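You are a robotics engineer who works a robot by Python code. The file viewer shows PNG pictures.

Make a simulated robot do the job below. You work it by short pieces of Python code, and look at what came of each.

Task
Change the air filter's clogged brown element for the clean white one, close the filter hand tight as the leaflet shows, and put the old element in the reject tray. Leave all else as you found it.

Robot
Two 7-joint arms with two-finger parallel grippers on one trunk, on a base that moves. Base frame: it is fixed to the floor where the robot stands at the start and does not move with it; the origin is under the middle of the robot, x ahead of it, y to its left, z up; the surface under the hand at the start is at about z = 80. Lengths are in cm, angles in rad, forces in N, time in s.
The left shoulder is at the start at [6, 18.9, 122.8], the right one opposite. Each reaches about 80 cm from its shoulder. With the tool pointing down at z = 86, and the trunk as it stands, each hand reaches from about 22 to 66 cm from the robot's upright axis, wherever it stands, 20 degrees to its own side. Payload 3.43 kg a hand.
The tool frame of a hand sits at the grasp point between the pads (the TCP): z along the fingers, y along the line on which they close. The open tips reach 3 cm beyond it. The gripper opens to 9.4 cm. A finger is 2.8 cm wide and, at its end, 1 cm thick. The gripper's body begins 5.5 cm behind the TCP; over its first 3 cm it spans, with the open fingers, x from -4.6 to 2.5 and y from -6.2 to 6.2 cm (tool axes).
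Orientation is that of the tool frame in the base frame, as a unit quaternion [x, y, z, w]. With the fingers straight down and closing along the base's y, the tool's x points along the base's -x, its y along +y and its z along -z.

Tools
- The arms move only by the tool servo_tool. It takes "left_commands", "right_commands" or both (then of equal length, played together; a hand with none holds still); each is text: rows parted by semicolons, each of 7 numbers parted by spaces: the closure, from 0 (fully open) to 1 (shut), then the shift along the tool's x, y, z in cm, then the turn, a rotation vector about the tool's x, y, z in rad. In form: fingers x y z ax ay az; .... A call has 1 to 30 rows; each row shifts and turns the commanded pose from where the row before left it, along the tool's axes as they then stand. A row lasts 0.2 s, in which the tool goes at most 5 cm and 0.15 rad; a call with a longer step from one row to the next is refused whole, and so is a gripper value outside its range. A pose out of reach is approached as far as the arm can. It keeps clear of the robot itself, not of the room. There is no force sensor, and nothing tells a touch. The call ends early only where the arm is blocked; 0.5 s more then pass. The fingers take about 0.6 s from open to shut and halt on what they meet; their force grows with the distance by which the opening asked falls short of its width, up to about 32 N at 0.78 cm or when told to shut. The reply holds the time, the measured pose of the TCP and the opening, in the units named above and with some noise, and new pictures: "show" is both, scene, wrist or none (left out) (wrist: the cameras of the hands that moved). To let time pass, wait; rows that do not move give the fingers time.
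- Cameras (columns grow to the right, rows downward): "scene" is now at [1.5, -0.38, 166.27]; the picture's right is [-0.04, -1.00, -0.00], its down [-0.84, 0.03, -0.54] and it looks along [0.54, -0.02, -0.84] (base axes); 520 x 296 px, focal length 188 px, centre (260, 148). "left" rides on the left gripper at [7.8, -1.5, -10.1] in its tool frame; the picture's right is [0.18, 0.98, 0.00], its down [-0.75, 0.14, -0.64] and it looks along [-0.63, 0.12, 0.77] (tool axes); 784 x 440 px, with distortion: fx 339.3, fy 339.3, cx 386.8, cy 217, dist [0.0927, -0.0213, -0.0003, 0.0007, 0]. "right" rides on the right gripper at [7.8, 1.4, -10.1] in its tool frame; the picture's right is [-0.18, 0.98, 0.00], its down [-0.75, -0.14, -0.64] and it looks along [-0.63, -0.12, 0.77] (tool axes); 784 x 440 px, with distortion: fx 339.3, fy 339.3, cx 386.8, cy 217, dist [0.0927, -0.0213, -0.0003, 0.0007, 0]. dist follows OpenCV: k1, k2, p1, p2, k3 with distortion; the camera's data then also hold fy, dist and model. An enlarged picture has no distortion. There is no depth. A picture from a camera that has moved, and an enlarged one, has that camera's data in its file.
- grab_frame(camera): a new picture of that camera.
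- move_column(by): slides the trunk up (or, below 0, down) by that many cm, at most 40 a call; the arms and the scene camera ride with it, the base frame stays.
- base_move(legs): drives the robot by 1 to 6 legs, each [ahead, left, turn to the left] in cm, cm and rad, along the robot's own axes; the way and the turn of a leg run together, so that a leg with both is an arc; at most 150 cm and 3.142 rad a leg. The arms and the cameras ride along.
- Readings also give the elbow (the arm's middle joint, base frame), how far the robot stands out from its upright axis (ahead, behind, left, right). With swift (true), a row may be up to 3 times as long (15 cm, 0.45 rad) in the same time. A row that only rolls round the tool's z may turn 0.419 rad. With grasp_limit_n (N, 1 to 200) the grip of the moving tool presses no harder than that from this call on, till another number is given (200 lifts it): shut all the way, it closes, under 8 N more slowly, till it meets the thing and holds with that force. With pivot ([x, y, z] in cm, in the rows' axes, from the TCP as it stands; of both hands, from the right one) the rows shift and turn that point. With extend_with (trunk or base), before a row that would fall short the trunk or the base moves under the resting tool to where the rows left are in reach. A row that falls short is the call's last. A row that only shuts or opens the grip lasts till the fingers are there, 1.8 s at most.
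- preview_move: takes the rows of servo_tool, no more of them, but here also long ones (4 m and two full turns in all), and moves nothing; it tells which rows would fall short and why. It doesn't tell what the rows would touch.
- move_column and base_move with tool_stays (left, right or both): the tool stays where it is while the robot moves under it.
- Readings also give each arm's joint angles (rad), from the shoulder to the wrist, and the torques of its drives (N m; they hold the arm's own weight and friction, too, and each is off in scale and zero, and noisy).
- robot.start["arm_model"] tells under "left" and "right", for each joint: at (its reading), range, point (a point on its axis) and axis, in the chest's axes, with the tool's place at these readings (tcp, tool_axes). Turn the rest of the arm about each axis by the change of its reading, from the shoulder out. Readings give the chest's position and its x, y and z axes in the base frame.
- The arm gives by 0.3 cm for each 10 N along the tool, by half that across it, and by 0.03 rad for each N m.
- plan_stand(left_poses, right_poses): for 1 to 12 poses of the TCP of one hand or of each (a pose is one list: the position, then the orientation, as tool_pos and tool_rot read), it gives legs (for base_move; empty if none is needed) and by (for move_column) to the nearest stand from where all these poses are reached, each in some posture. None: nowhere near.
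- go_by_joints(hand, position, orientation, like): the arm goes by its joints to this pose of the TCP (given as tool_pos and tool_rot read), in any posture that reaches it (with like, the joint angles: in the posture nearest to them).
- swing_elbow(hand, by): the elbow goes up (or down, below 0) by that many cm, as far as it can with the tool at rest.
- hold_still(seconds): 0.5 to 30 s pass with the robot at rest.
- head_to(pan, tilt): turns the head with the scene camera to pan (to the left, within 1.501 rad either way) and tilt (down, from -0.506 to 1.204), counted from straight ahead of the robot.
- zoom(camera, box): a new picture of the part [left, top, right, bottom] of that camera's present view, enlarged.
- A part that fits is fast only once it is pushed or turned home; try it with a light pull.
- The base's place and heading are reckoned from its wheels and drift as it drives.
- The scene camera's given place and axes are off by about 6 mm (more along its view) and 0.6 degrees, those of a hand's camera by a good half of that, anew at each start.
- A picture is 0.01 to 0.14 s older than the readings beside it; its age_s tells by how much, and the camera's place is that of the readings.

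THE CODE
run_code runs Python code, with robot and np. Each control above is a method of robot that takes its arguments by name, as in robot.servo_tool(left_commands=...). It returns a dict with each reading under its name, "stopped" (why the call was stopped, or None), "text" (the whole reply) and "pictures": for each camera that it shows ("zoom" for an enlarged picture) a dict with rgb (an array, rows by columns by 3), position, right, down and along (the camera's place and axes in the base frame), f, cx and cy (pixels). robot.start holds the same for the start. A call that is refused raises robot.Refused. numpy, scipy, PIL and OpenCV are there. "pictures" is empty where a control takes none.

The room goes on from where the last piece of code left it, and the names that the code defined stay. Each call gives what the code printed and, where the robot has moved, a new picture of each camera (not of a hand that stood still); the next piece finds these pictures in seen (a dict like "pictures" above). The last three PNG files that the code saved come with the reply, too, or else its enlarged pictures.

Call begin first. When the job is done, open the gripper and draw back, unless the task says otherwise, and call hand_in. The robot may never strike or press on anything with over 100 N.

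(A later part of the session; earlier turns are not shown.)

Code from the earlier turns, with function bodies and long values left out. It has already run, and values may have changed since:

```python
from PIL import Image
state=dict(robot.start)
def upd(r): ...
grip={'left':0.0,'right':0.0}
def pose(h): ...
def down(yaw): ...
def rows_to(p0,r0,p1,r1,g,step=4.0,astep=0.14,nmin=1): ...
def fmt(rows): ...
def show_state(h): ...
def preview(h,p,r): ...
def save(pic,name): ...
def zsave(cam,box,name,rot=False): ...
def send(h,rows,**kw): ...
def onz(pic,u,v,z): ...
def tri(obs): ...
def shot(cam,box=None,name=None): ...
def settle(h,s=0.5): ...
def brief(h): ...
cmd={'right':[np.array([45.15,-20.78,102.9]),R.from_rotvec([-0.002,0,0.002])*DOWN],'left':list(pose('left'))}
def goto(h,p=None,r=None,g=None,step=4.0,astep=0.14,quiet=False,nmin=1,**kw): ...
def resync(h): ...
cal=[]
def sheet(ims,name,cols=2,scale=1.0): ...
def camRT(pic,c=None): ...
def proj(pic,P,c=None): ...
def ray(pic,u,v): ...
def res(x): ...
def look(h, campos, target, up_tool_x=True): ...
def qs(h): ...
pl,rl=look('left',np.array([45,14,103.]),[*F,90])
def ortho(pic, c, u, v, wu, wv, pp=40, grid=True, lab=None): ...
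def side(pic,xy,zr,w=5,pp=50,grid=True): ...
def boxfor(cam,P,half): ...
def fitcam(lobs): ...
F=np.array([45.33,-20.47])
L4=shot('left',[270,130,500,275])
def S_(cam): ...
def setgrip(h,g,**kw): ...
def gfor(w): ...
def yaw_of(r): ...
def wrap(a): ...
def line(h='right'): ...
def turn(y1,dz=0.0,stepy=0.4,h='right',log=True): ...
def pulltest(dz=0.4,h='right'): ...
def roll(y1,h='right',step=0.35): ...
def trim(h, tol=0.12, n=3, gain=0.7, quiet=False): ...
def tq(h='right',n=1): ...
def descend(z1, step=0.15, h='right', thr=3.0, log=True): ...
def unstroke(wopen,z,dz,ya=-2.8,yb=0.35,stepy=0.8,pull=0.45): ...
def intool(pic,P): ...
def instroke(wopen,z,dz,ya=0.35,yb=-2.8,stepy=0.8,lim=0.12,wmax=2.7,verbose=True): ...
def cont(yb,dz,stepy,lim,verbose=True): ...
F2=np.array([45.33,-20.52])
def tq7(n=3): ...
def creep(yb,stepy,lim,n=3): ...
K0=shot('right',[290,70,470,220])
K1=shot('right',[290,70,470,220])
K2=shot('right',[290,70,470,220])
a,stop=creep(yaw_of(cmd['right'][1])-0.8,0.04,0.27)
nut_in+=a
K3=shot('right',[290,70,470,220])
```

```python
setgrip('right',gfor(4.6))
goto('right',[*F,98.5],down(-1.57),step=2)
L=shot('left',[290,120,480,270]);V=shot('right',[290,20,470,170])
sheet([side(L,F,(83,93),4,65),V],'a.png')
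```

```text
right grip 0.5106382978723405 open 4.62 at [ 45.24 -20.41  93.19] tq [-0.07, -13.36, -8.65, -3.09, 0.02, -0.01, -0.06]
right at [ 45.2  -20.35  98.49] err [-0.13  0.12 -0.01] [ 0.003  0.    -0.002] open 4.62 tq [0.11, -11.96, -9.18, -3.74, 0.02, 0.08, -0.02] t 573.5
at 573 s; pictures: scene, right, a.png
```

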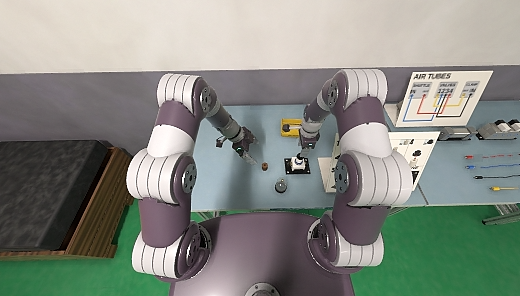

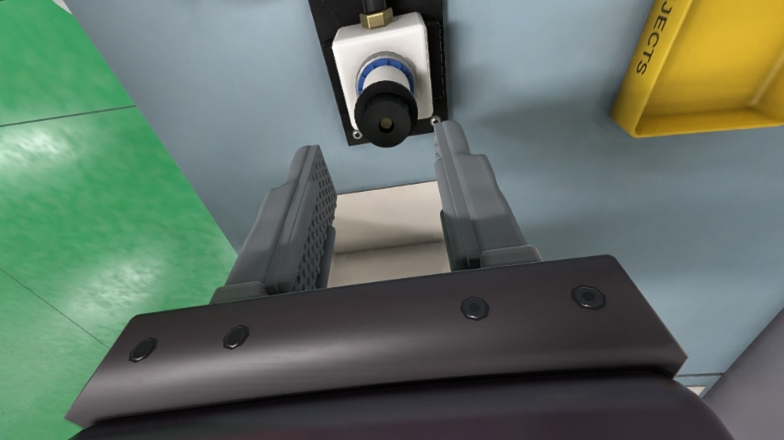

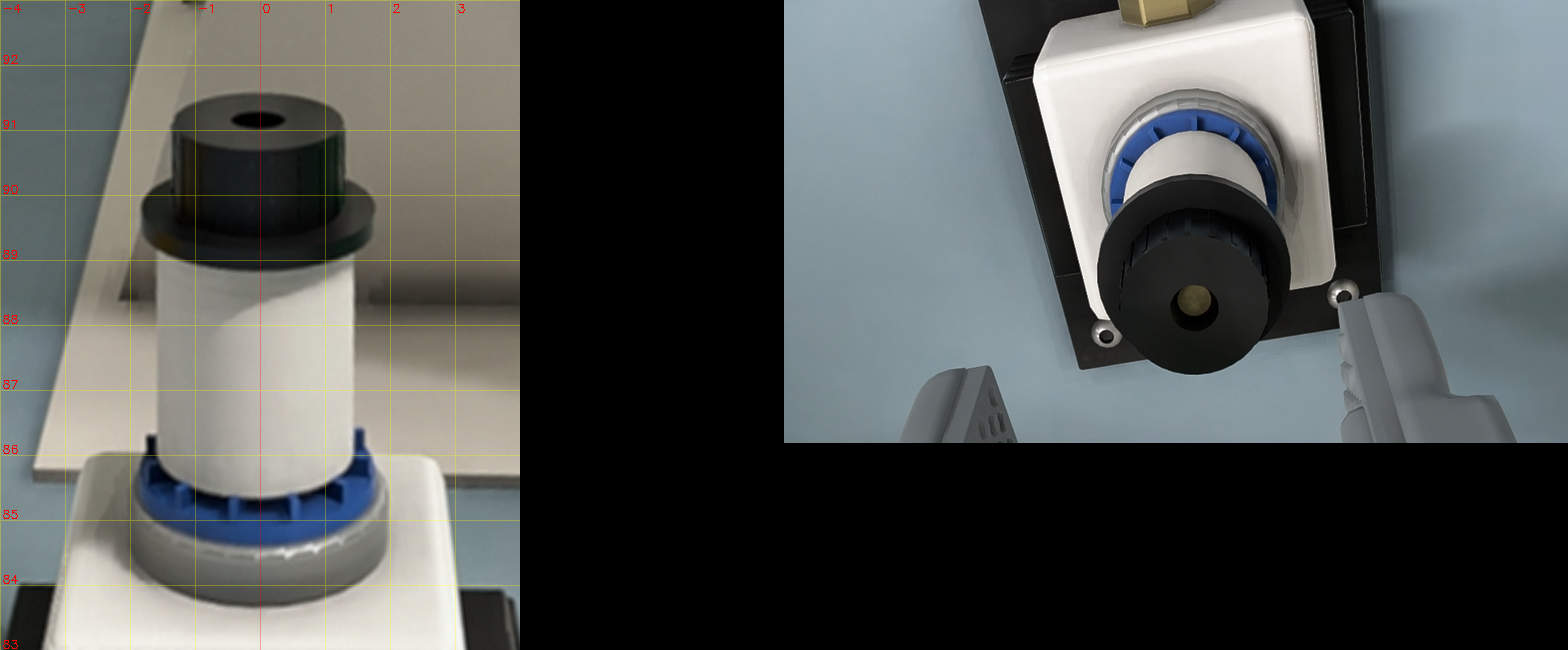

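```python
goto('right',[*F,99],down(0),g=gfor(7.2));goto('right',[34.08,-10.98,99]);trim('right')
V=shot('right',[290,20,470,170])
goto('right',[34.08,-10.98,92],step=2);
V2=shot('right',[260,40,500,240])
sheet([V,V2],'a.png')
print(proj(V,[34.08,-10.98,89.65]),proj(V2,[34.08,-10.98,89.65]))
```

```text
right at [ 45.29 -20.42  98.93] err [-0.04  0.05 -0.07] [0.    0.004 0.01 ] open 7.22 tq [-0.52, -11.98, -8.95, -3.8, 0.0, 0.05, -0.02] t 576.2
right at [ 33.96 -10.78  98.86] err [-0.12  0.2  -0.14] [0.    0.002 0.004] open 7.22 tq [0.36, -8.56, -7.85, -2.63, 0.03, 0.1, -0.05] t 577.6
right trimmed [ 34.02 -10.9   99.02] err [-0.06  0.08  0.02] [0.    0.004 0.004]
right at [ 34.03 -10.98  91.98] err [-0.05  0.   -0.02] [-0.002  0.006  0.002] open 7.22 tq [-0.16, -10.63, -7.17, -1.46, 0.01, -0.04, -0.04] t 579.8
[[392.94332731 251.34091409]] [[388.86715513 291.17369552]]
at 580 s; pictures: scene, right, a.png
```

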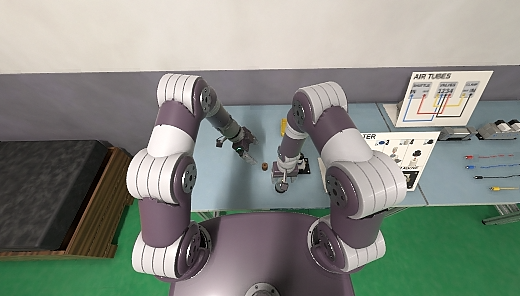

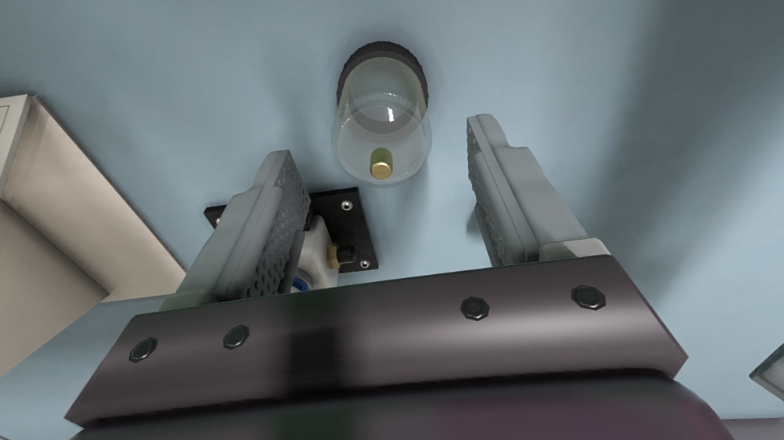

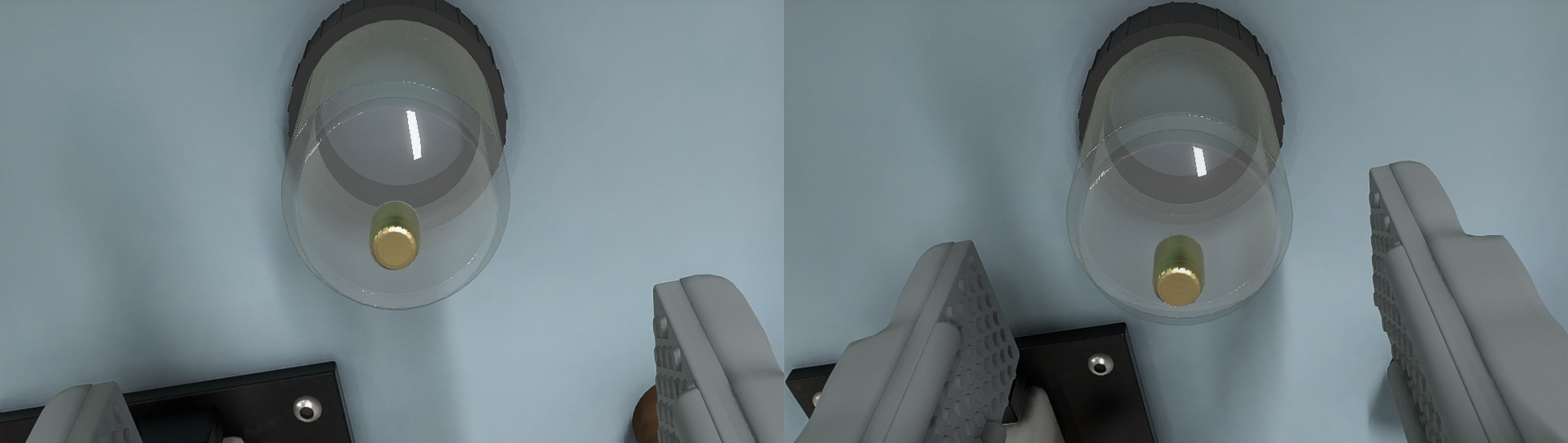

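```python
goto('right',[34.07,-10.9,85.6],step=2);trim('right',0.09)
setgrip('right',gfor(5.4));setgrip('right',1.0,grasp_limit_n=200)
assert state['right_opening']<4.85
goto('right',[34.07,-10.9,90],step=1.5);goto('right',[34.07,-10.9,99.5])
goto('right',[*F,99.5],down(0.35));trim('right',0.09)
V=shot('right',[260,40,500,290]);L=shot('left',[290,150,480,290])
sheet([side(L,F,(87,97),4,60),V],'a.png')
```

```text
right at [ 34.07 -10.97  85.88] err [ 0.   -0.07  0.28] [-0.002  0.004  0.002] open 7.22 tq [-0.31, -10.4, -5.72, -0.55, -0.05, 0.09, -0.02] t 581.1
right trimmed [ 34.05 -10.83  85.47] err [-0.02  0.07 -0.13] [-0.002  0.004  0.002]
right grip 0.42553191489361697 open 5.44 at [ 34.05 -10.83  85.5 ] tq [-0.08, -10.73, -6.9, -1.29, 0.03, 0.02, -0.03]
right grip 1.0 open 4.72 at [ 34.01 -10.83  85.51] tq [-0.08, -11.07, -6.92, -1.2, 0.0, 0.02, -0.06]
right at [ 33.91 -10.92  90.01] err [-0.16 -0.02  0.01] [-0.002  0.     0.004] open 4.72 tq [-0.49, -10.76, -7.76, -1.61, -0.07, 0.06, -0.02] t 587.2
right at [ 34.07 -10.97  99.23] err [ 0.   -0.07 -0.27] [-0.002  0.002  0.004] open 4.72 tq [-0.41, -9.32, -8.41, -2.55, -0.04, 0.07, -0.01] t 588.4
right at [ 45.61 -20.51  99.57] err [ 0.28 -0.04  0.07] [-0.002 -0.     0.006] open 4.72 tq [-0.03, -12.27, -9.11, -3.73, 0.07, 0.0, -0.06] t 589.7
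right trimmed [ 45.25 -20.63  99.51] err [-0.08 -0.16  0.01] [-0.002 -0.002 -0.   ]
at 593 s; pictures: scene, right, a.png
```

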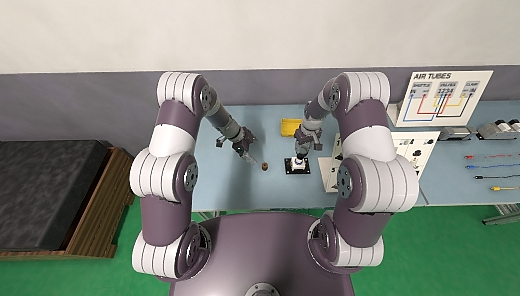

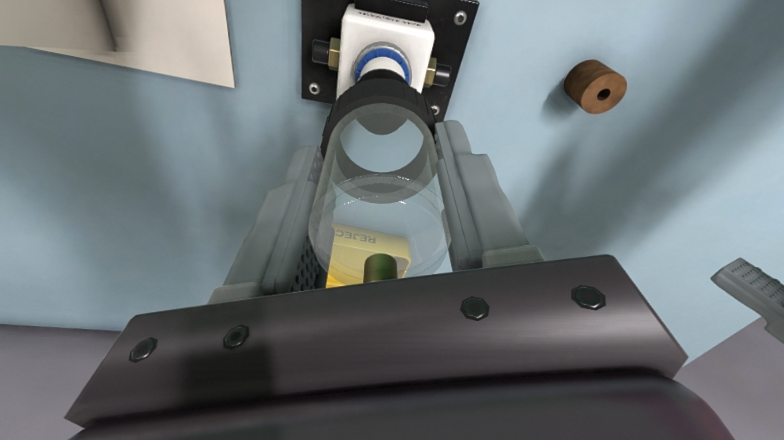

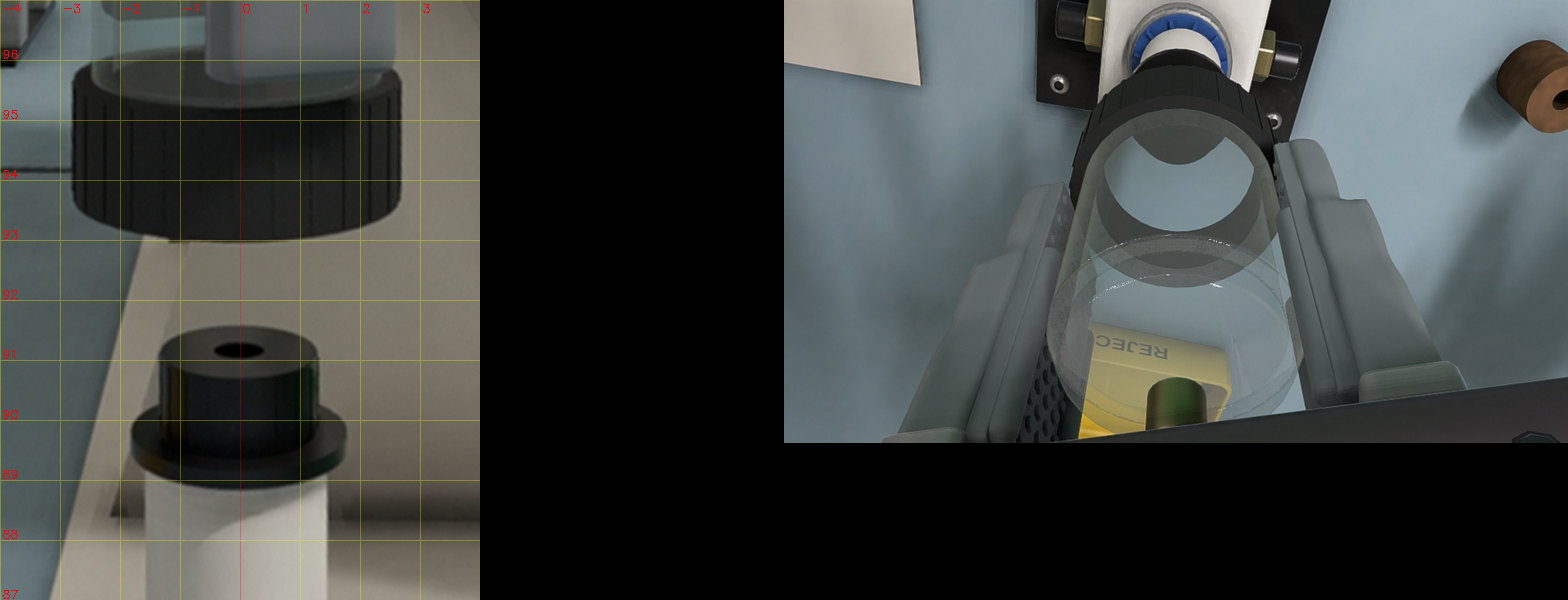

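```python
goto('right',[45.33,-20.44,97.6],step=1)
hit=descend(92.0,0.5,thr=3);print(hit)
trim('right',0.09)
V=shot('right',[260,20,500,220]);L=shot('left',[310,130,470,230])
sheet([side(L,F,(83,90),4,80),V],'a.png')
```

```text
right at [ 45.38 -20.55  97.49] err [ 0.05 -0.11 -0.11] [-0.002 -0.    -0.   ] open 4.72 tq [-0.12, -12.56, -9.09, -3.68, -0.01, -0.04, -0.02] t 593.5
cmd z 97.10 z 97.23 dxy [ 0.04 -0.04] sum -21.2 [ -0.49 -12.27  -8.95  -3.56  -0.05  -0.05  -0.03]
cmd z 96.60 z 96.55 dxy [ 0.11 -0.05] sum -21.9 [  0.1  -13.04  -8.89  -3.32   0.    -0.03  -0.04]
cmd z 96.10 z 96.03 dxy [ 0.08 -0.22] sum -22.1 [ -0.39 -13.16  -8.92  -3.23  -0.08  -0.07  -0.01]
cmd z 95.60 z 95.51 dxy [ 0.13 -0.07] sum -22.0 [  0.23 -13.19  -8.86  -3.31   0.    -0.05  -0.06]
cmd z 95.10 z 95.01 dxy [ 0.03 -0.08] sum -21.3 [  0.5  -12.47  -8.87  -3.38   0.03  -0.05  -0.08]
cmd z 94.60 z 94.66 dxy [ 0.12 -0.09] sum -22.2 [  0.03 -13.26  -8.9   -3.29   0.    -0.04  -0.04]
cmd z 94.10 z 93.97 dxy [ 0.13 -0.13] sum -22.3 [  0.22 -13.49  -8.78  -3.07   0.01  -0.07  -0.03]
cmd z 93.60 z 93.56 dxy [-0.06 -0.2 ] sum -22.0 [  0.02 -13.26  -8.78  -2.89  -0.01  -0.03  -0.03]
cmd z 93.10 z 93.04 dxy [-0.01  0.  ] sum -22.2 [  0.   -13.47  -8.7   -2.97   0.02  -0.07  -0.1 ]
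cmd z 92.60 z 92.58 dxy [-0.06 -0.03] sum -22.0 [ -0.31 -12.73  -9.23  -3.43  -0.06   0.09  -0.04]
cmd z 92.10 z 91.89 dxy [ 0.03 -0.02] sum -22.4 [ -0.03 -13.59  -8.78  -2.99   0.01  -0.06  -0.07]
cmd z 92.00 z 91.86 dxy [ 0.1  -0.07] sum -22.3 [  0.02 -13.44  -8.88  -2.89   0.01   0.01  -0.07]
False
right trimmed [ 45.24 -20.53  91.99] err [-0.09 -0.09 -0.01] [-0.002 -0.002 -0.   ]
at 602 s; pictures: scene, right, a.png
```

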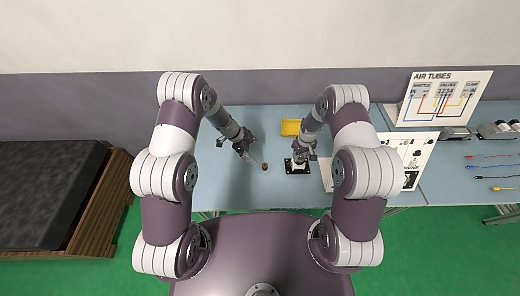

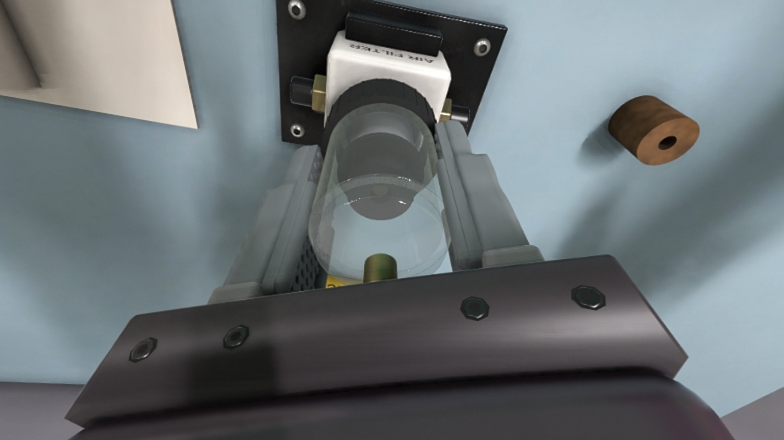

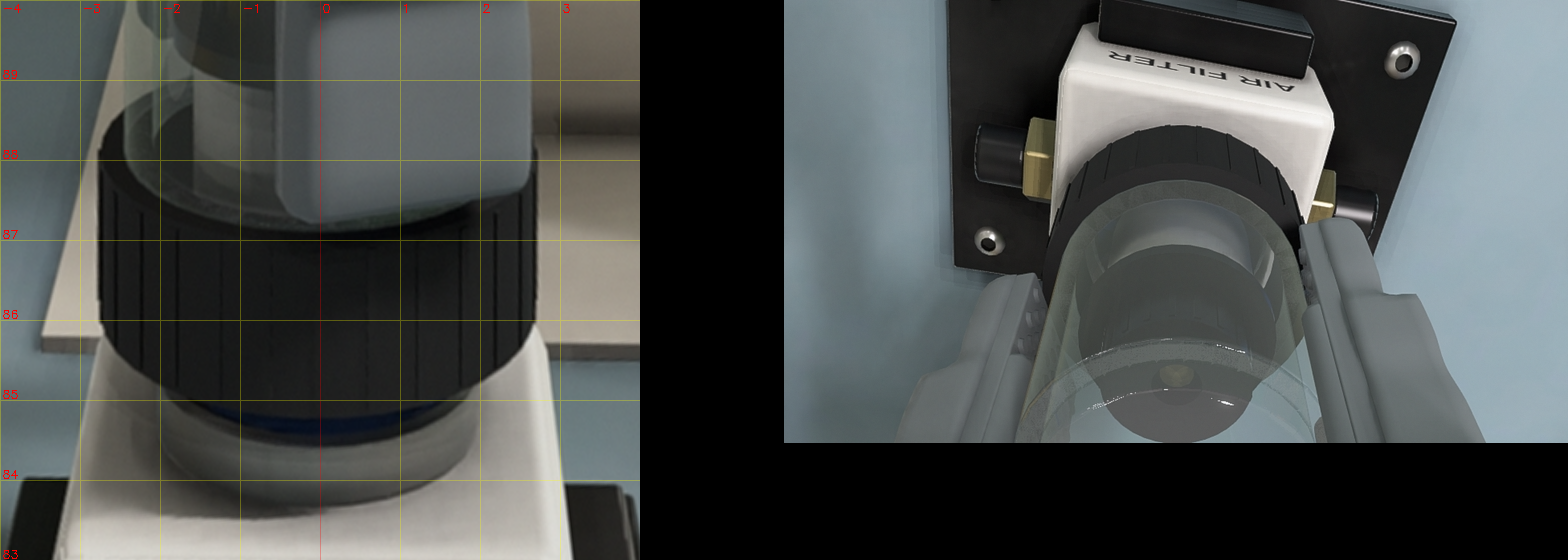

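```python
goto('right',[45.33,-20.47,92.0],quiet=True)
hit=descend(90.3,0.12,thr=2.5);print(hit)
V=shot('right',[260,20,500,220]);L=shot('left',[310,130,470,230])
sheet([side(L,F,(83,90),4,80),V],'a.png')
```

```text
cmd z 91.88 z 92.02 dxy [-0.08 -0.14] sum -22.3 [  0.22 -13.58  -8.73  -3.01   0.02  -0.04  -0.07]
cmd z 91.76 z 91.81 dxy [-0.01 -0.11] sum -22.3 [  0.06 -13.68  -8.59  -3.15  -0.04  -0.05  -0.04]
cmd z 91.64 z 91.69 dxy [ 0.   -0.13] sum -22.1 [  0.08 -13.3   -8.77  -3.33   0.07  -0.06  -0.09]
cmd z 91.52 z 91.53 dxy [-0.16 -0.14] sum -22.1 [  0.1  -13.24  -8.81  -3.24   0.02  -0.06  -0.07]
cmd z 91.40 z 91.55 dxy [-0.02 -0.25] sum -22.1 [  0.17 -13.34  -8.79  -3.3    0.01  -0.07  -0.05]
cmd z 91.28 z 91.33 dxy [-0.03 -0.08] sum -21.9 [ -0.15 -13.25  -8.68  -3.33   0.02  -0.07  -0.09]
cmd z 91.16 z 91.15 dxy [ 0.02 -0.12] sum -23.0 [  0.1  -13.44  -9.6   -3.6   -0.03   0.18   0.1 ]
cmd z 91.04 z 91.15 dxy [ 0.02 -0.12] sum -21.6 [  0.56 -12.77  -8.84  -3.34  -0.05   0.    -0.07]
cmd z 90.92 z 91.15 dxy [ 0.01 -0.12] sum -18.6 [  0.3  -11.05  -7.59  -2.76   0.02   0.04  -0.08]
True
at 607 s; pictures: scene, right, a.png
```

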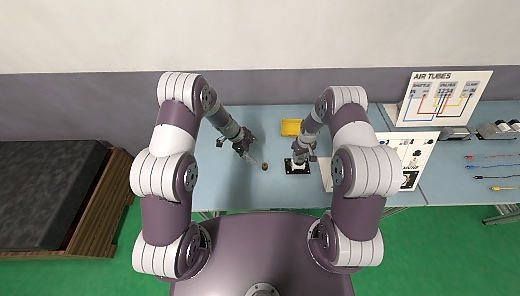

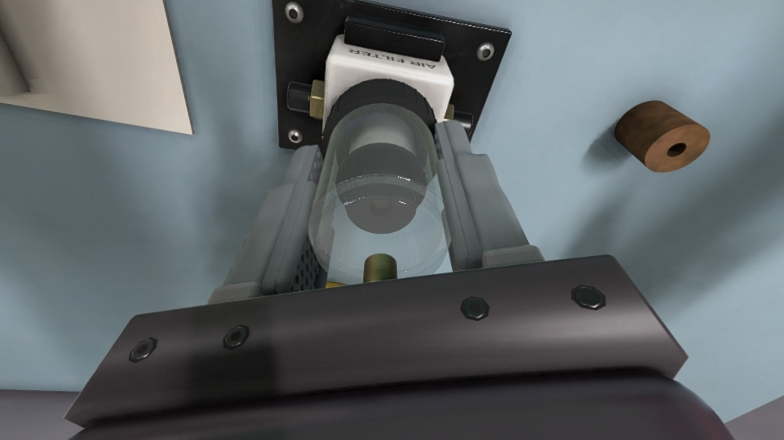

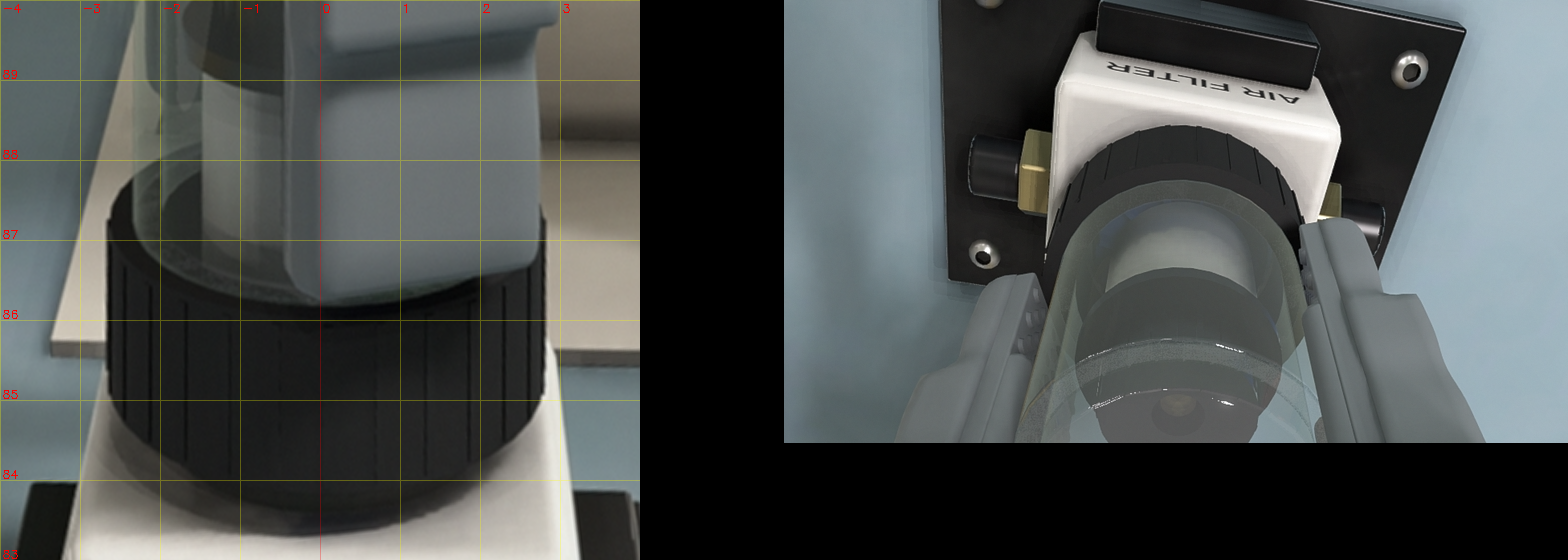

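```python
goto('right',cmd['right'][0]+[0,-0.04,0.06],quiet=True)
a,stop=cont(-2.8,-0.1,0.45,0.2);bowl_in=a;print(a,stop)
goto('right',cmd['right'][0]+[0,0,0.15],quiet=True)
print(pulltest(0.5))
L=shot('left',[310,130,470,230])
Image.fromarray(side(L,F,(83,90),4,80)).save('a.png')
```

```text
cmd -0.100 meas -0.098 lag -0.002 dp [ 0.02 -0.08  0.16] z 91.13 open 4.72 tq [1.41, -12.22, -8.15, -2.83, -0.15, -0.07, -0.03]
cmd -0.550 meas -0.553 lag 0.003 dp [ 0.02 -0.08  0.17] z 91.12 open 4.72 tq [1.51, -11.99, -8.08, -2.77, -0.24, -0.03, -0.04]
cmd -1.000 meas -1.008 lag 0.008 dp [ 0.02 -0.08  0.17] z 91.11 open 4.72 tq [0.28, -11.87, -8.07, -2.76, -0.05, 0.0, -0.02]
cmd -1.450 meas -1.453 lag 0.003 dp [ 0.01 -0.13  0.28] z 91.20 open 4.72 tq [0.58, -12.8, -8.94, -3.26, -0.04, 0.03, -0.05]
cmd -1.900 meas -1.902 lag 0.002 dp [ 0.01 -0.13  0.28] z 91.19 open 4.72 tq [0.44, -14.19, -9.19, -3.44, 0.02, -0.22, -0.01]
cmd -2.350 meas -2.356 lag 0.006 dp [ 0.02 -0.13  0.28] z 91.17 open 4.72 tq [0.44, -13.68, -9.13, -3.44, -0.05, -0.2, 0.0]
cmd -2.800 meas -2.806 lag 0.006 dp [ 0.02 -0.13  0.28] z 91.16 open 4.72 tq [0.53, -13.13, -8.85, -3.23, -0.03, -0.03, -0.05]
3.15 False
cmd -2.800 meas -2.808 lag 0.008 dp [ 0.02 -0.13 -0.37] z 91.16 open 4.72 tq [1.11, -19.45, -13.05, -4.2, -0.26, 0.73, -0.07]
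pull rise 0.00
cmd -2.800 meas -2.806 lag 0.006 dp [ 0.02 -0.13  0.13] z 91.16 open 4.72 tq [0.77, -15.8, -10.15, -3.6, -0.17, 0.01, -0.1]
False
at 617 s; pictures: scene, right, a.png
```

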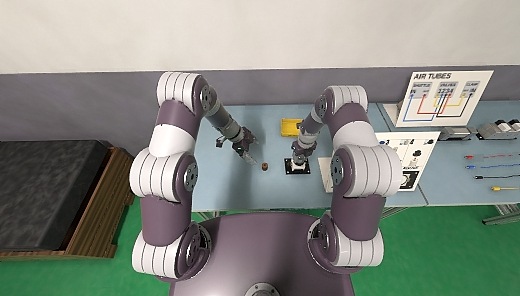

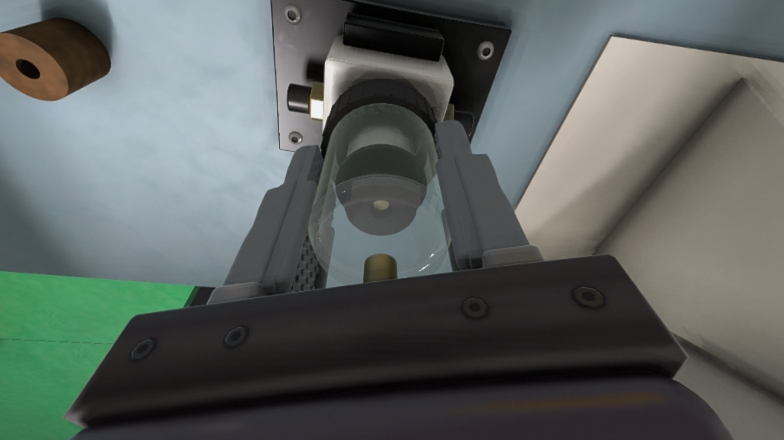

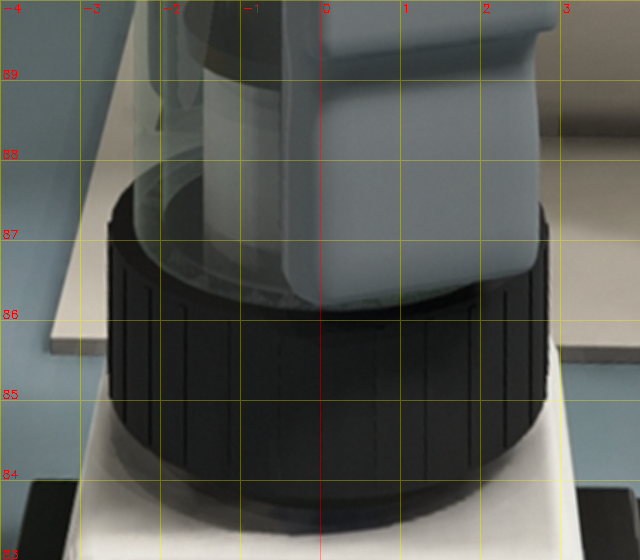

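```python
F2=np.array([45.33,-20.53])
for k in range(6):
    a,stop=instroke(6.6,91.1-0.031*bowl_in,-0.095,stepy=(0.8 if bowl_in<12 else 0.2),lim=0.17,wmax=4.85);bowl_in+=a;print('in',bowl_in,stop)
    if stop:break
L=shot('left',[310,130,470,230])
Image.fromarray(side(L,F,(83,90),4,80)).save('a.png')
```

```text
right grip 0.297872340425532 open 6.63 at [ 45.19 -20.67  91.24] tq [0.07, -12.96, -8.8, -3.16, 0.01, 0.01, -0.04]
right trimmed [ 45.31 -20.58  90.98] err [-0.02 -0.05 -0.02] [ 0.003 -0.004 -0.006]
right grip 1.0 open 4.68 at [ 45.29 -20.6   90.99] tq [0.58, -13.02, -8.78, -3.2, -0.04, 0.05, -0.08]
cmd -0.437 meas -0.443 lag 0.006 dp [-0.04 -0.08 -0.01] z 90.97 open 4.68 tq [-0.75, -12.78, -9.08, -3.55, 0.26, 0.01, 0.0]
cmd -1.225 meas -1.227 lag 0.002 dp [-0.05 -0.09 -0.01] z 90.94 open 4.68 tq [-0.77, -13.0, -8.86, -3.17, 0.28, 0.02, -0.02]
cmd -2.012 meas -2.022 lag 0.009 dp [0.   0.03 0.02] z 90.95 open 4.68 tq [0.3, -14.69, -10.52, -4.44, 0.07, -0.49, -0.03]
cmd -2.800 meas -2.802 lag 0.002 dp [-0.01  0.04  0.01] z 90.92 open 4.68 tq [0.26, -13.32, -8.92, -3.47, -0.05, -0.09, -0.01]
in 6.3 False
right grip 0.297872340425532 open 6.58 at [ 45.32 -20.68  91.  ] tq [0.05, -12.91, -8.78, -3.11, 0.0, -0.04, -0.05]
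right trimmed [ 45.32 -20.63  90.98] err [-0.01 -0.1   0.08] [-0.002  0.002  0.002]
right grip 1.0 open 4.68 at [ 45.32 -20.59  90.99] tq [0.29, -12.97, -8.82, -3.17, -0.09, 0.02, -0.03]
cmd -0.437 meas -0.438 lag 0.000 dp [-0.01 -0.07  0.08] z 90.96 open 4.68 tq [-0.8, -13.26, -9.71, -4.3, 0.09, -0.33, 0.0]
cmd -1.225 meas -1.223 lag -0.002 dp [-0.02 -0.08  0.08] z 90.94 open 4.68 tq [0.51, -13.39, -9.0, -3.2, 0.0, -0.07, -0.02]
cmd -2.012 meas -2.010 lag -0.003 dp [-0.02 -0.03 -0.08] z 90.75 open 4.68 tq [0.19, -13.8, -9.76, -4.06, 0.05, -0.56, 0.0]
cmd -2.800 meas -2.804 lag 0.004 dp [-0.03 -0.02 -0.08] z 90.73 open 4.68 tq [0.46, -14.23, -9.73, -4.17, -0.04, -0.62, -0.03]
in 9.45 False
right grip 0.297872340425532 open 6.6 at [ 45.46 -20.68  90.8 ] tq [0.07, -12.93, -8.68, -3.14, 0.02, 0.01, -0.07]
right trimmed [ 45.34 -20.53  90.78] err [ 0.01  0.   -0.03] [-0.     0.002 -0.002]
right grip 1.0 open 4.66 at [ 45.33 -20.48  90.79] tq [0.32, -13.17, -8.72, -2.96, -0.02, 0.02, -0.09]
cmd -0.437 meas -0.436 lag -0.002 dp [ 0.    0.02 -0.02] z 90.76 open 4.67 tq [-0.48, -14.15, -9.51, -3.48, 0.22, 0.08, -0.12]
cmd -1.225 meas -1.223 lag -0.002 dp [-0.02  0.01 -0.02] z 90.74 open 4.67 tq [0.58, -15.81, -10.17, -3.5, -0.18, 0.08, -0.07]
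cmd -2.012 meas -2.010 lag -0.003 dp [ 0.03 -0.06  0.03] z 90.77 open 4.67 tq [0.73, -16.29, -11.07, -4.23, -0.11, -0.22, -0.01]
cmd -2.800 meas -2.802 lag 0.002 dp [ 0.01 -0.04  0.04] z 90.75 open 4.67 tq [0.52, -15.64, -11.37, -4.87, 0.06, -0.19, -0.05]
in 12.6 False
right grip 0.297872340425532 open 6.59 at [ 45.16 -20.61  90.88] tq [0.02, -13.17, -8.66, -3.14, 0.01, -0.03, -0.07]
right trimmed [ 45.39 -20.57  90.79] err [ 0.06 -0.04  0.08] [ 0.004  0.001 -0.002]
right grip 1.0 open 4.7 at [ 45.4  -20.57  90.82] tq [-1.05, -13.0, -8.56, -2.97, 0.18, 0.05, -0.05]
cmd 0.153 meas 0.154 lag -0.001 dp [ 0.07 -0.05  0.11] z 90.81 open 4.7 tq [-1.02, -13.03, -8.57, -2.86, 0.31, 0.04, -0.02]
cmd -0.044 meas -0.040 lag -0.004 dp [ 0.07 -0.07  0.11] z 90.81 open 4.7 tq [-1.34, -12.25, -8.0, -2.37, 0.2, 0.46, 0.03]
cmd -0.241 meas -0.235 lag -0.006 dp [ 0.06 -0.09  0.11] z 90.80 open 4.7 tq [-1.06, -12.77, -7.74, -1.76, 0.3, 0.44, 0.0]
cmd -0.437 meas -0.436 lag -0.002 dp [ 0.06 -0.13  0.02] z 90.71 open 4.7 tq [-1.95, -12.62, -8.6, -2.92, 0.3, 0.3, -0.01]
cmd -0.634 meas -0.632 lag -0.002 dp [ 0.05 -0.14  0.02] z 90.70 open 4.7 tq [-2.05, -12.72, -8.82, -3.2, 0.49, 0.08, 0.01]
cmd -0.831 meas -0.834 lag 0.003 dp [ 0.03 -0.15  0.02] z 90.69 open 4.7 tq [-2.06, -12.95, -8.67, -2.94, 0.56, -0.01, 0.0]
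cmd -1.028 meas -1.027 lag -0.001 dp [ 0.02 -0.16  0.02] z 90.69 open 4.7 tq [-3.07, -13.27, -8.59, -2.97, 0.63, -0.02, 0.0]
cmd -1.225 meas -1.225 lag 0.000 dp [ 0.01 -0.17  0.02] z 90.68 open 4.7 tq [-2.21, -13.85, -9.22, -3.69, 0.38, -0.44, -0.03]
cmd -1.422 meas -1.421 lag -0.001 dp [-0.06 -0.06  0.04] z 90.70 open 4.7 tq [-2.04, -13.32, -8.75, -3.06, 0.54, -0.02, -0.01]
cmd -1.619 meas -1.616 lag -0.003 dp [-0.08 -0.06  0.04] z 90.69 open 4.7 tq [-2.13, -13.19, -8.68, -3.12, 0.45, 0.0, 0.03]
cmd -1.816 meas -1.812 lag -0.004 dp [-0.09 -0.06  0.04] z 90.68 open 4.7 tq [-2.04, -13.79, -9.32, -3.38, 0.41, 0.04, 0.0]
cmd -2.012 meas -2.014 lag 0.002 dp [-0.11 -0.05  0.04] z 90.68 open 4.68 tq [-1.92, -13.92, -8.38, -2.32, 0.45, 0.41, -0.02]
cmd -2.209 meas -2.208 lag -0.001 dp [-0.05 -0.14  0.05] z 90.68 open 4.68 tq [-1.96, -13.89, -9.33, -3.33, 0.47, 0.12, 0.01]
cmd -2.406 meas -2.403 lag -0.004 dp [-0.06 -0.13  0.05] z 90.68 open 4.68 tq [-1.92, -13.95, -10.11, -4.24, 0.44, -0.38, -0.02]
cmd -2.603 meas -2.603 lag 0.000 dp [-0.07 -0.12  0.05] z 90.67 open 4.68 tq [-2.01, -13.58, -9.53, -4.0, 0.32, -0.29, 0.0]
cmd -2.800 meas -2.800 lag -0.000 dp [-0.07 -0.1   0.05] z 90.66 open 4.68 tq [-1.9, -14.39, -10.2, -4.11, 0.35, -0.25, 0.03]
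in 15.75 False
right grip 0.297872340425532 open 6.58 at [ 45.39 -20.42  90.7 ] tq [0.02, -13.02, -8.68, -3.17, 0.01, -0.02, -0.07]
right trimmed [ 45.33 -20.55  90.68] err [ 0.   -0.02  0.07] [ 0.001  0.004 -0.004]
right grip 1.0 open 4.69 at [ 45.31 -20.6   90.68] tq [-0.95, -12.95, -8.51, -2.91, 0.27, 0.09, -0.09]
cmd 0.153 meas 0.160 lag -0.007 dp [ 0.02 -0.06  0.01] z 90.62 open 4.69 tq [-0.93, -12.49, -8.5, -3.12, 0.32, 0.19, 0.01]
cmd -0.044 meas -0.046 lag 0.002 dp [ 0.02 -0.08  0.01] z 90.61 open 4.69 tq [-0.96, -12.98, -7.71, -2.0, 0.25, 0.36, -0.02]
cmd -0.241 meas -0.241 lag -0.000 dp [ 0.02 -0.09  0.02] z 90.61 open 4.69 tq [-0.86, -12.4, -7.76, -2.08, 0.25, 0.52, 0.01]
cmd -0.437 meas -0.436 lag -0.002 dp [ 0.01 -0.11  0.01] z 90.60 open 4.69 tq [-0.66, -13.2, -8.3, -2.31, 0.29, 0.59, -0.02]
cmd -0.634 meas -0.638 lag 0.004 dp [ 0.  -0.1  0.1] z 90.68 open 4.69 tq [-2.03, -13.45, -9.16, -3.19, 0.51, 0.16, -0.01]
cmd -0.831 meas -0.832 lag 0.000 dp [-0.01 -0.11  0.1 ] z 90.68 open 4.69 tq [-2.07, -12.66, -8.74, -3.04, 0.56, 0.22, 0.03]
cmd -1.028 meas -1.028 lag 0.000 dp [-0.02 -0.12  0.1 ] z 90.67 open 4.69 tq [-2.2, -13.15, -8.51, -3.0, 0.39, -0.07, 0.0]
cmd -1.225 meas -1.220 lag -0.005 dp [-0.03 -0.12  0.1 ] z 90.66 open 4.68 tq [-2.07, -14.04, -9.09, -3.25, 0.54, 0.06, -0.02]
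cmd -1.422 meas -1.424 lag 0.002 dp [-0.05 -0.13  0.1 ] z 90.66 open 4.68 tq [-2.09, -13.86, -9.11, -3.12, 0.47, 0.08, -0.02]
cmd -1.619 meas -1.619 lag 0.000 dp [-0.09 -0.12  0.16] z 90.71 open 4.68 tq [-2.05, -13.78, -9.14, -3.07, 0.45, 0.13, -0.01]
cmd -1.816 meas -1.815 lag -0.001 dp [-0.1  -0.11  0.15] z 90.70 open 4.68 tq [-2.12, -14.15, -9.99, -4.25, 0.45, -0.34, -0.02]
cmd -2.012 meas -2.010 lag -0.003 dp [-0.11 -0.11  0.16] z 90.70 open 4.68 tq [-1.66, -14.3, -10.24, -4.04, 0.52, -0.47, -0.05]
cmd -2.209 meas -2.208 lag -0.001 dp [-0.13 -0.1   0.16] z 90.69 open 4.68 tq [-1.69, -14.17, -10.23, -4.35, 0.54, -0.22, 0.01]
cmd -2.406 meas -2.403 lag -0.004 dp [-0.14 -0.09  0.15] z 90.68 open 4.68 tq [-1.56, -14.38, -10.04, -4.13, 0.49, -0.44, 0.04]
cmd -2.603 meas -2.593 lag -0.010 dp [-0.14 -0.08  0.16] z 90.68 open 4.68 tq [-0.56, -14.66, -10.34, -4.26, 0.37, -0.4, 0.16]
in 18.703125 True
at 687 s; pictures: scene, right, a.png
```

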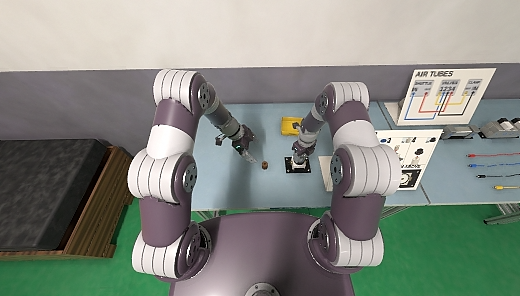

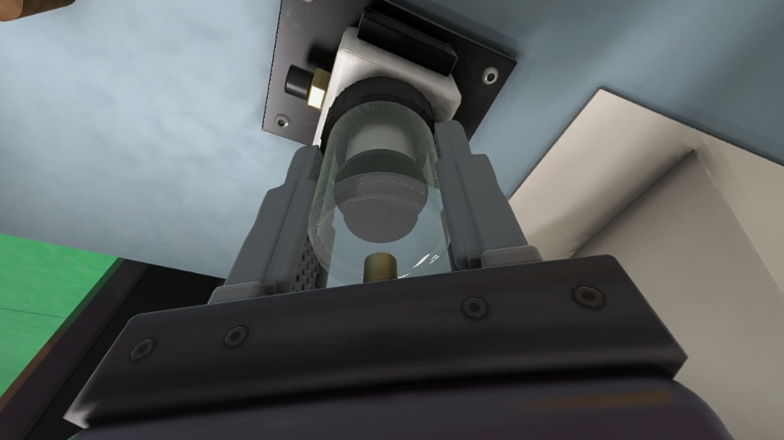

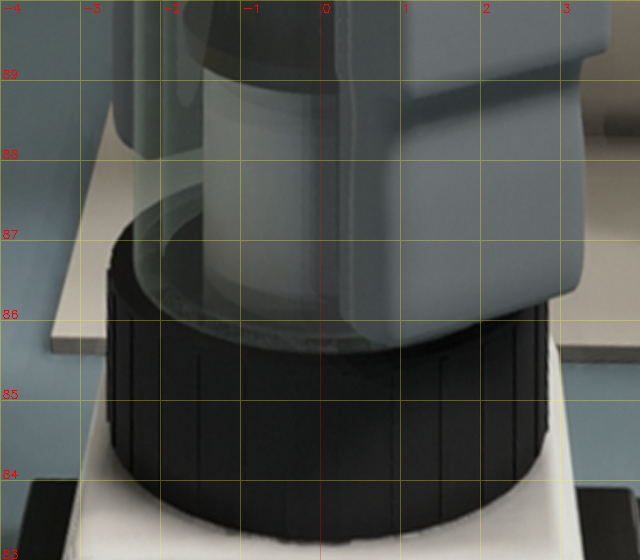

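```python
setgrip('right',gfor(6.6));roll(0.35);goto('right',[*F2,90.4],quiet=True);trim('right',0.09);setgrip('right',1.0)
K0=shot('right',[280,40,490,170])
a,stop=creep(-1.0,0.03,0.5,n=2);bowl_in+=a;print(bowl_in,stop)
K1=shot('right',[280,40,490,170]);sheet([K0,K1],'a.png')
```

```text
right grip 0.297872340425532 open 6.55 at [ 45.49 -20.62  90.62] tq [0.3, -13.24, -8.69, -3.07, 0.09, 0.0, -0.08]
right trimmed [ 45.33 -20.46  90.48] err [0.   0.07 0.08] [ 0.     0.    -0.004]
right grip 1.0 open 4.76 at [ 45.37 -20.51  90.49] tq [-1.15, -13.15, -8.36, -2.95, 0.15, 0.02, -0.02]
turned 0.03 lag -0.005 tq7 0.195 z 90.49 open 4.76
turned 0.06 lag -0.007 tq7 0.205 z 90.49 open 4.76
turned 0.09 lag -0.005 tq7 0.255 z 90.49 open 4.76
turned 0.12 lag -0.007 tq7 0.275 z 90.49 open 4.76
turned 0.15 lag -0.008 tq7 0.320 z 90.49 open 4.76
turned 0.18 lag -0.012 tq7 0.340 z 90.49 open 4.76
turned 0.21 lag -0.010 tq7 0.325 z 90.49 open 4.76
turned 0.24 lag -0.012 tq7 0.350 z 90.49 open 4.76
turned 0.27 lag -0.008 tq7 0.335 z 90.48 open 4.76
turned 0.30 lag -0.012 tq7 0.375 z 90.48 open 4.76
turned 0.33 lag -0.020 tq7 0.710 z 90.49 open 4.75
19.033125 True
at 704 s; pictures: scene, right, a.png
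```

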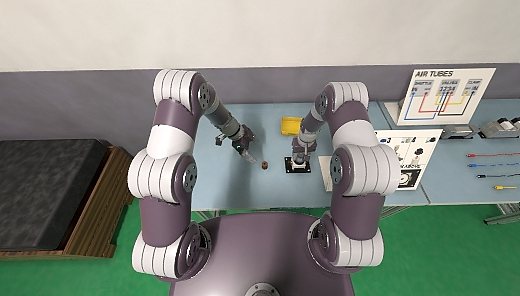

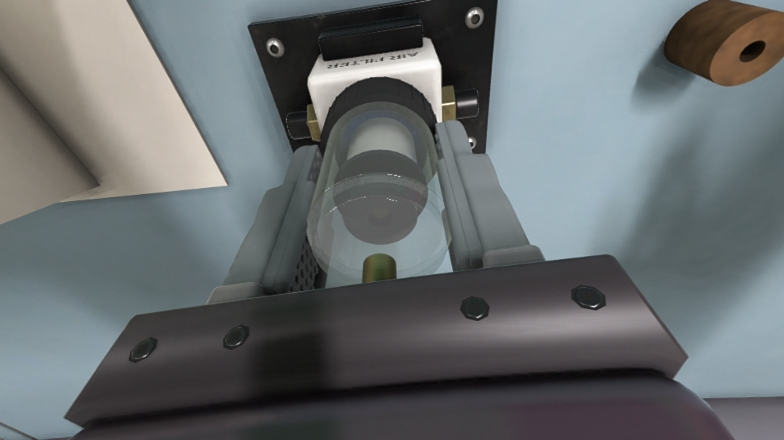

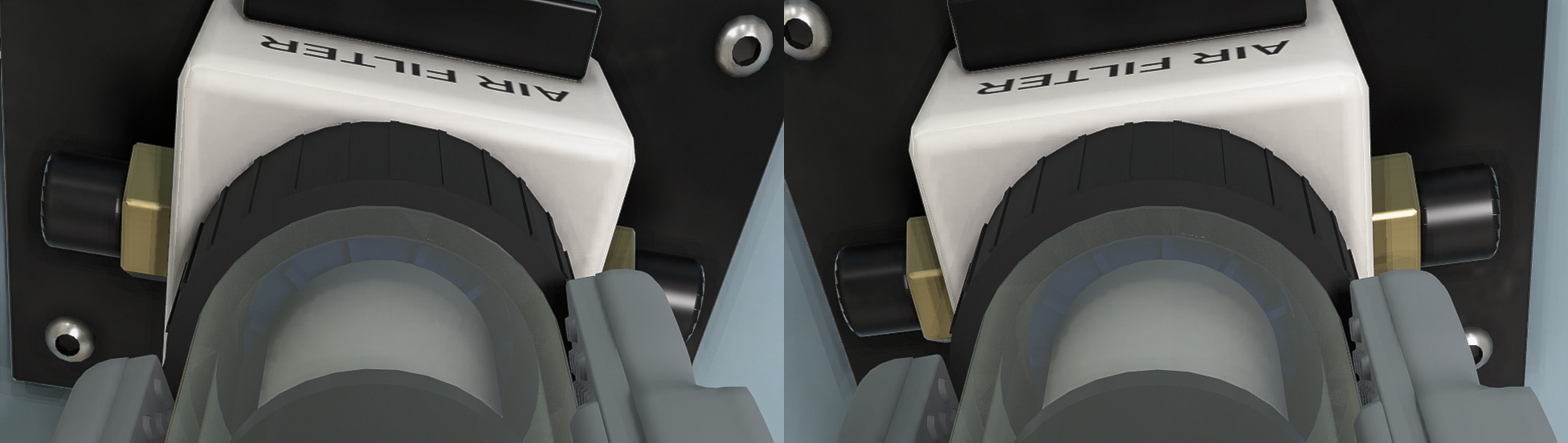

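```python
setgrip('right',gfor(7.4))
goto('right',[*F,99.5],down(0),step=2)
L=shot('left',[270,130,500,275])
sheet([side(L4,F,(82,96),4,55),side(L,F,(82,96),4,55)],'a.png')
goto('left',pl+[-2,19,4],rl)
goto('right',[54,-20.5,100])
T0=shot('right',None,'b.png')
```

```text
right grip 0.21276595744680848 open 7.35 at [ 45.47 -20.34  90.47] tq [0.1, -13.14, -8.51, -2.87, 0.01, -0.01, -0.05]
right at [ 45.32 -20.24  99.61] err [-0.01  0.23  0.11] [0.002 0.002 0.002] open 7.35 tq [0.01, -11.83, -9.27, -4.06, 0.02, 0.09, -0.08] t 706.8
left at [ 42.65  21.02 102.31] err [-0.34 -0.1   0.18] [ 0.    -0.002  0.002] open 9.39 tq [0.08, -14.51, -7.01, -2.0, 0.12, 0.35, 0.02] t 708.4
right at [ 54.09 -20.27 100.04] err [0.09 0.23 0.04] [0.    0.004 0.002] open 7.35 tq [-0.39, -15.65, -9.81, -4.12, 0.02, 0.0, -0.03] t 709.5
at 709 s; pictures: scene, right, left, a.png, b.png
```

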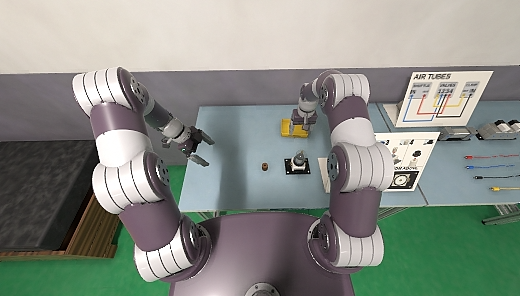

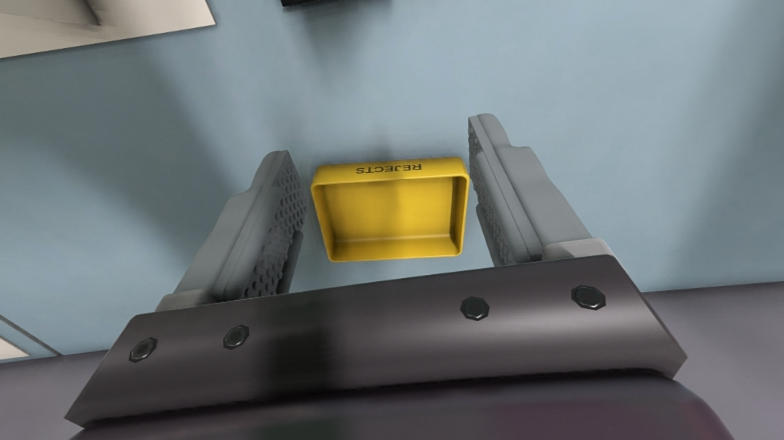

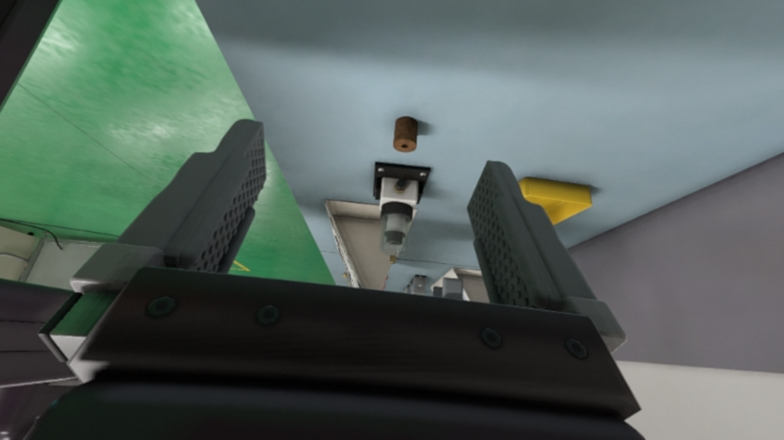

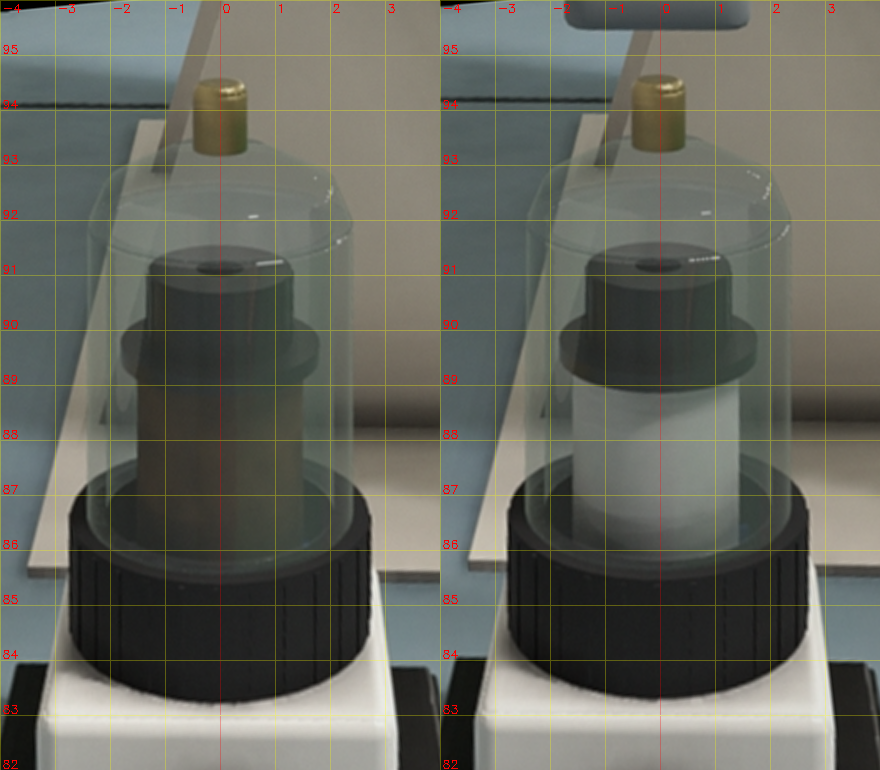

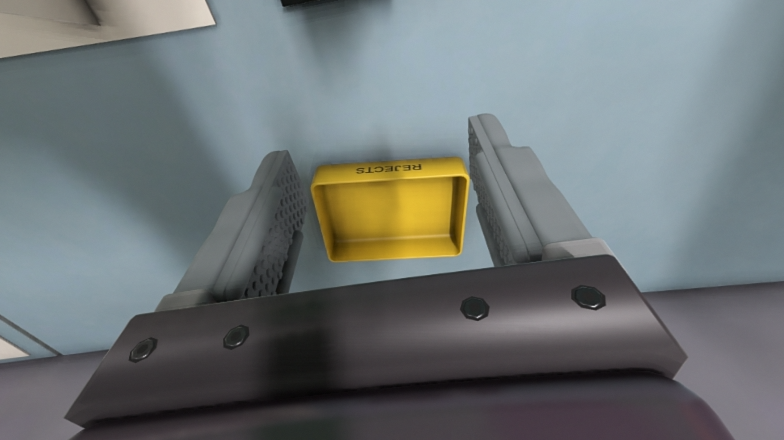

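```python
for a_,b_ in [((311,186),(285,277)),((470,175),(493,259)),((461,255),(477,319)),((330,262),(307,336))]:
    print(tri([(T0,*a_),(cal[8],*b_)]),onz(T0,*a_,82.8))
goto('right',[54,-8,100],g=gfor(5.4));goto('right',[44.95,-3.88,96]);goto('right',[44.95,-3.88,88]);trim('right')
E0=shot('right',[290,40,470,190],'a.png');print(proj(E0,[44.95,-3.88,83.2]))
```

```text
(array([ 63.44, -29.03,  82.99]), [0.09, 0.09]) [ 63.56682449 -29.206677    82.8       ]
(array([ 64.54, -14.29,  83.76]), [0.05, 0.05]) [ 65.20128547 -14.17543001  82.8       ]
(array([ 75.39, -15.42,  83.27]), [0.16, 0.16]) [ 75.8942118  -15.52389782  82.8       ]
(array([ 74.01, -30.37,  82.94]), [0.09, 0.09]) [ 74.17666959 -30.52283254  82.8       ]
right at [ 54.13  -8.07 100.1 ] err [ 0.13 -0.07  0.1 ] [0.    0.004 0.002] open 5.34 tq [-0.33, -16.03, -9.93, -4.32, 0.01, -0.05, -0.02] t 711.4
right at [45.1  -3.77 96.12] err [0.15 0.11 0.12] [-0.002  0.     0.002] open 5.34 tq [0.54, -12.91, -9.02, -3.75, 0.04, 0.13, -0.04] t 712.5
right at [44.92 -3.94 87.98] err [-0.03 -0.06 -0.02] [-0.002  0.006  0.002] open 5.34 tq [0.37, -14.66, -8.44, -3.01, -0.01, -0.04, -0.1] t 713.4
right trimmed [44.92 -3.94 87.98] err [-0.03 -0.06 -0.02] [-0.002  0.006  0.002]
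[[392.26330387 304.1649585 ]]
at 713 s; pictures: scene, right, a.png
```

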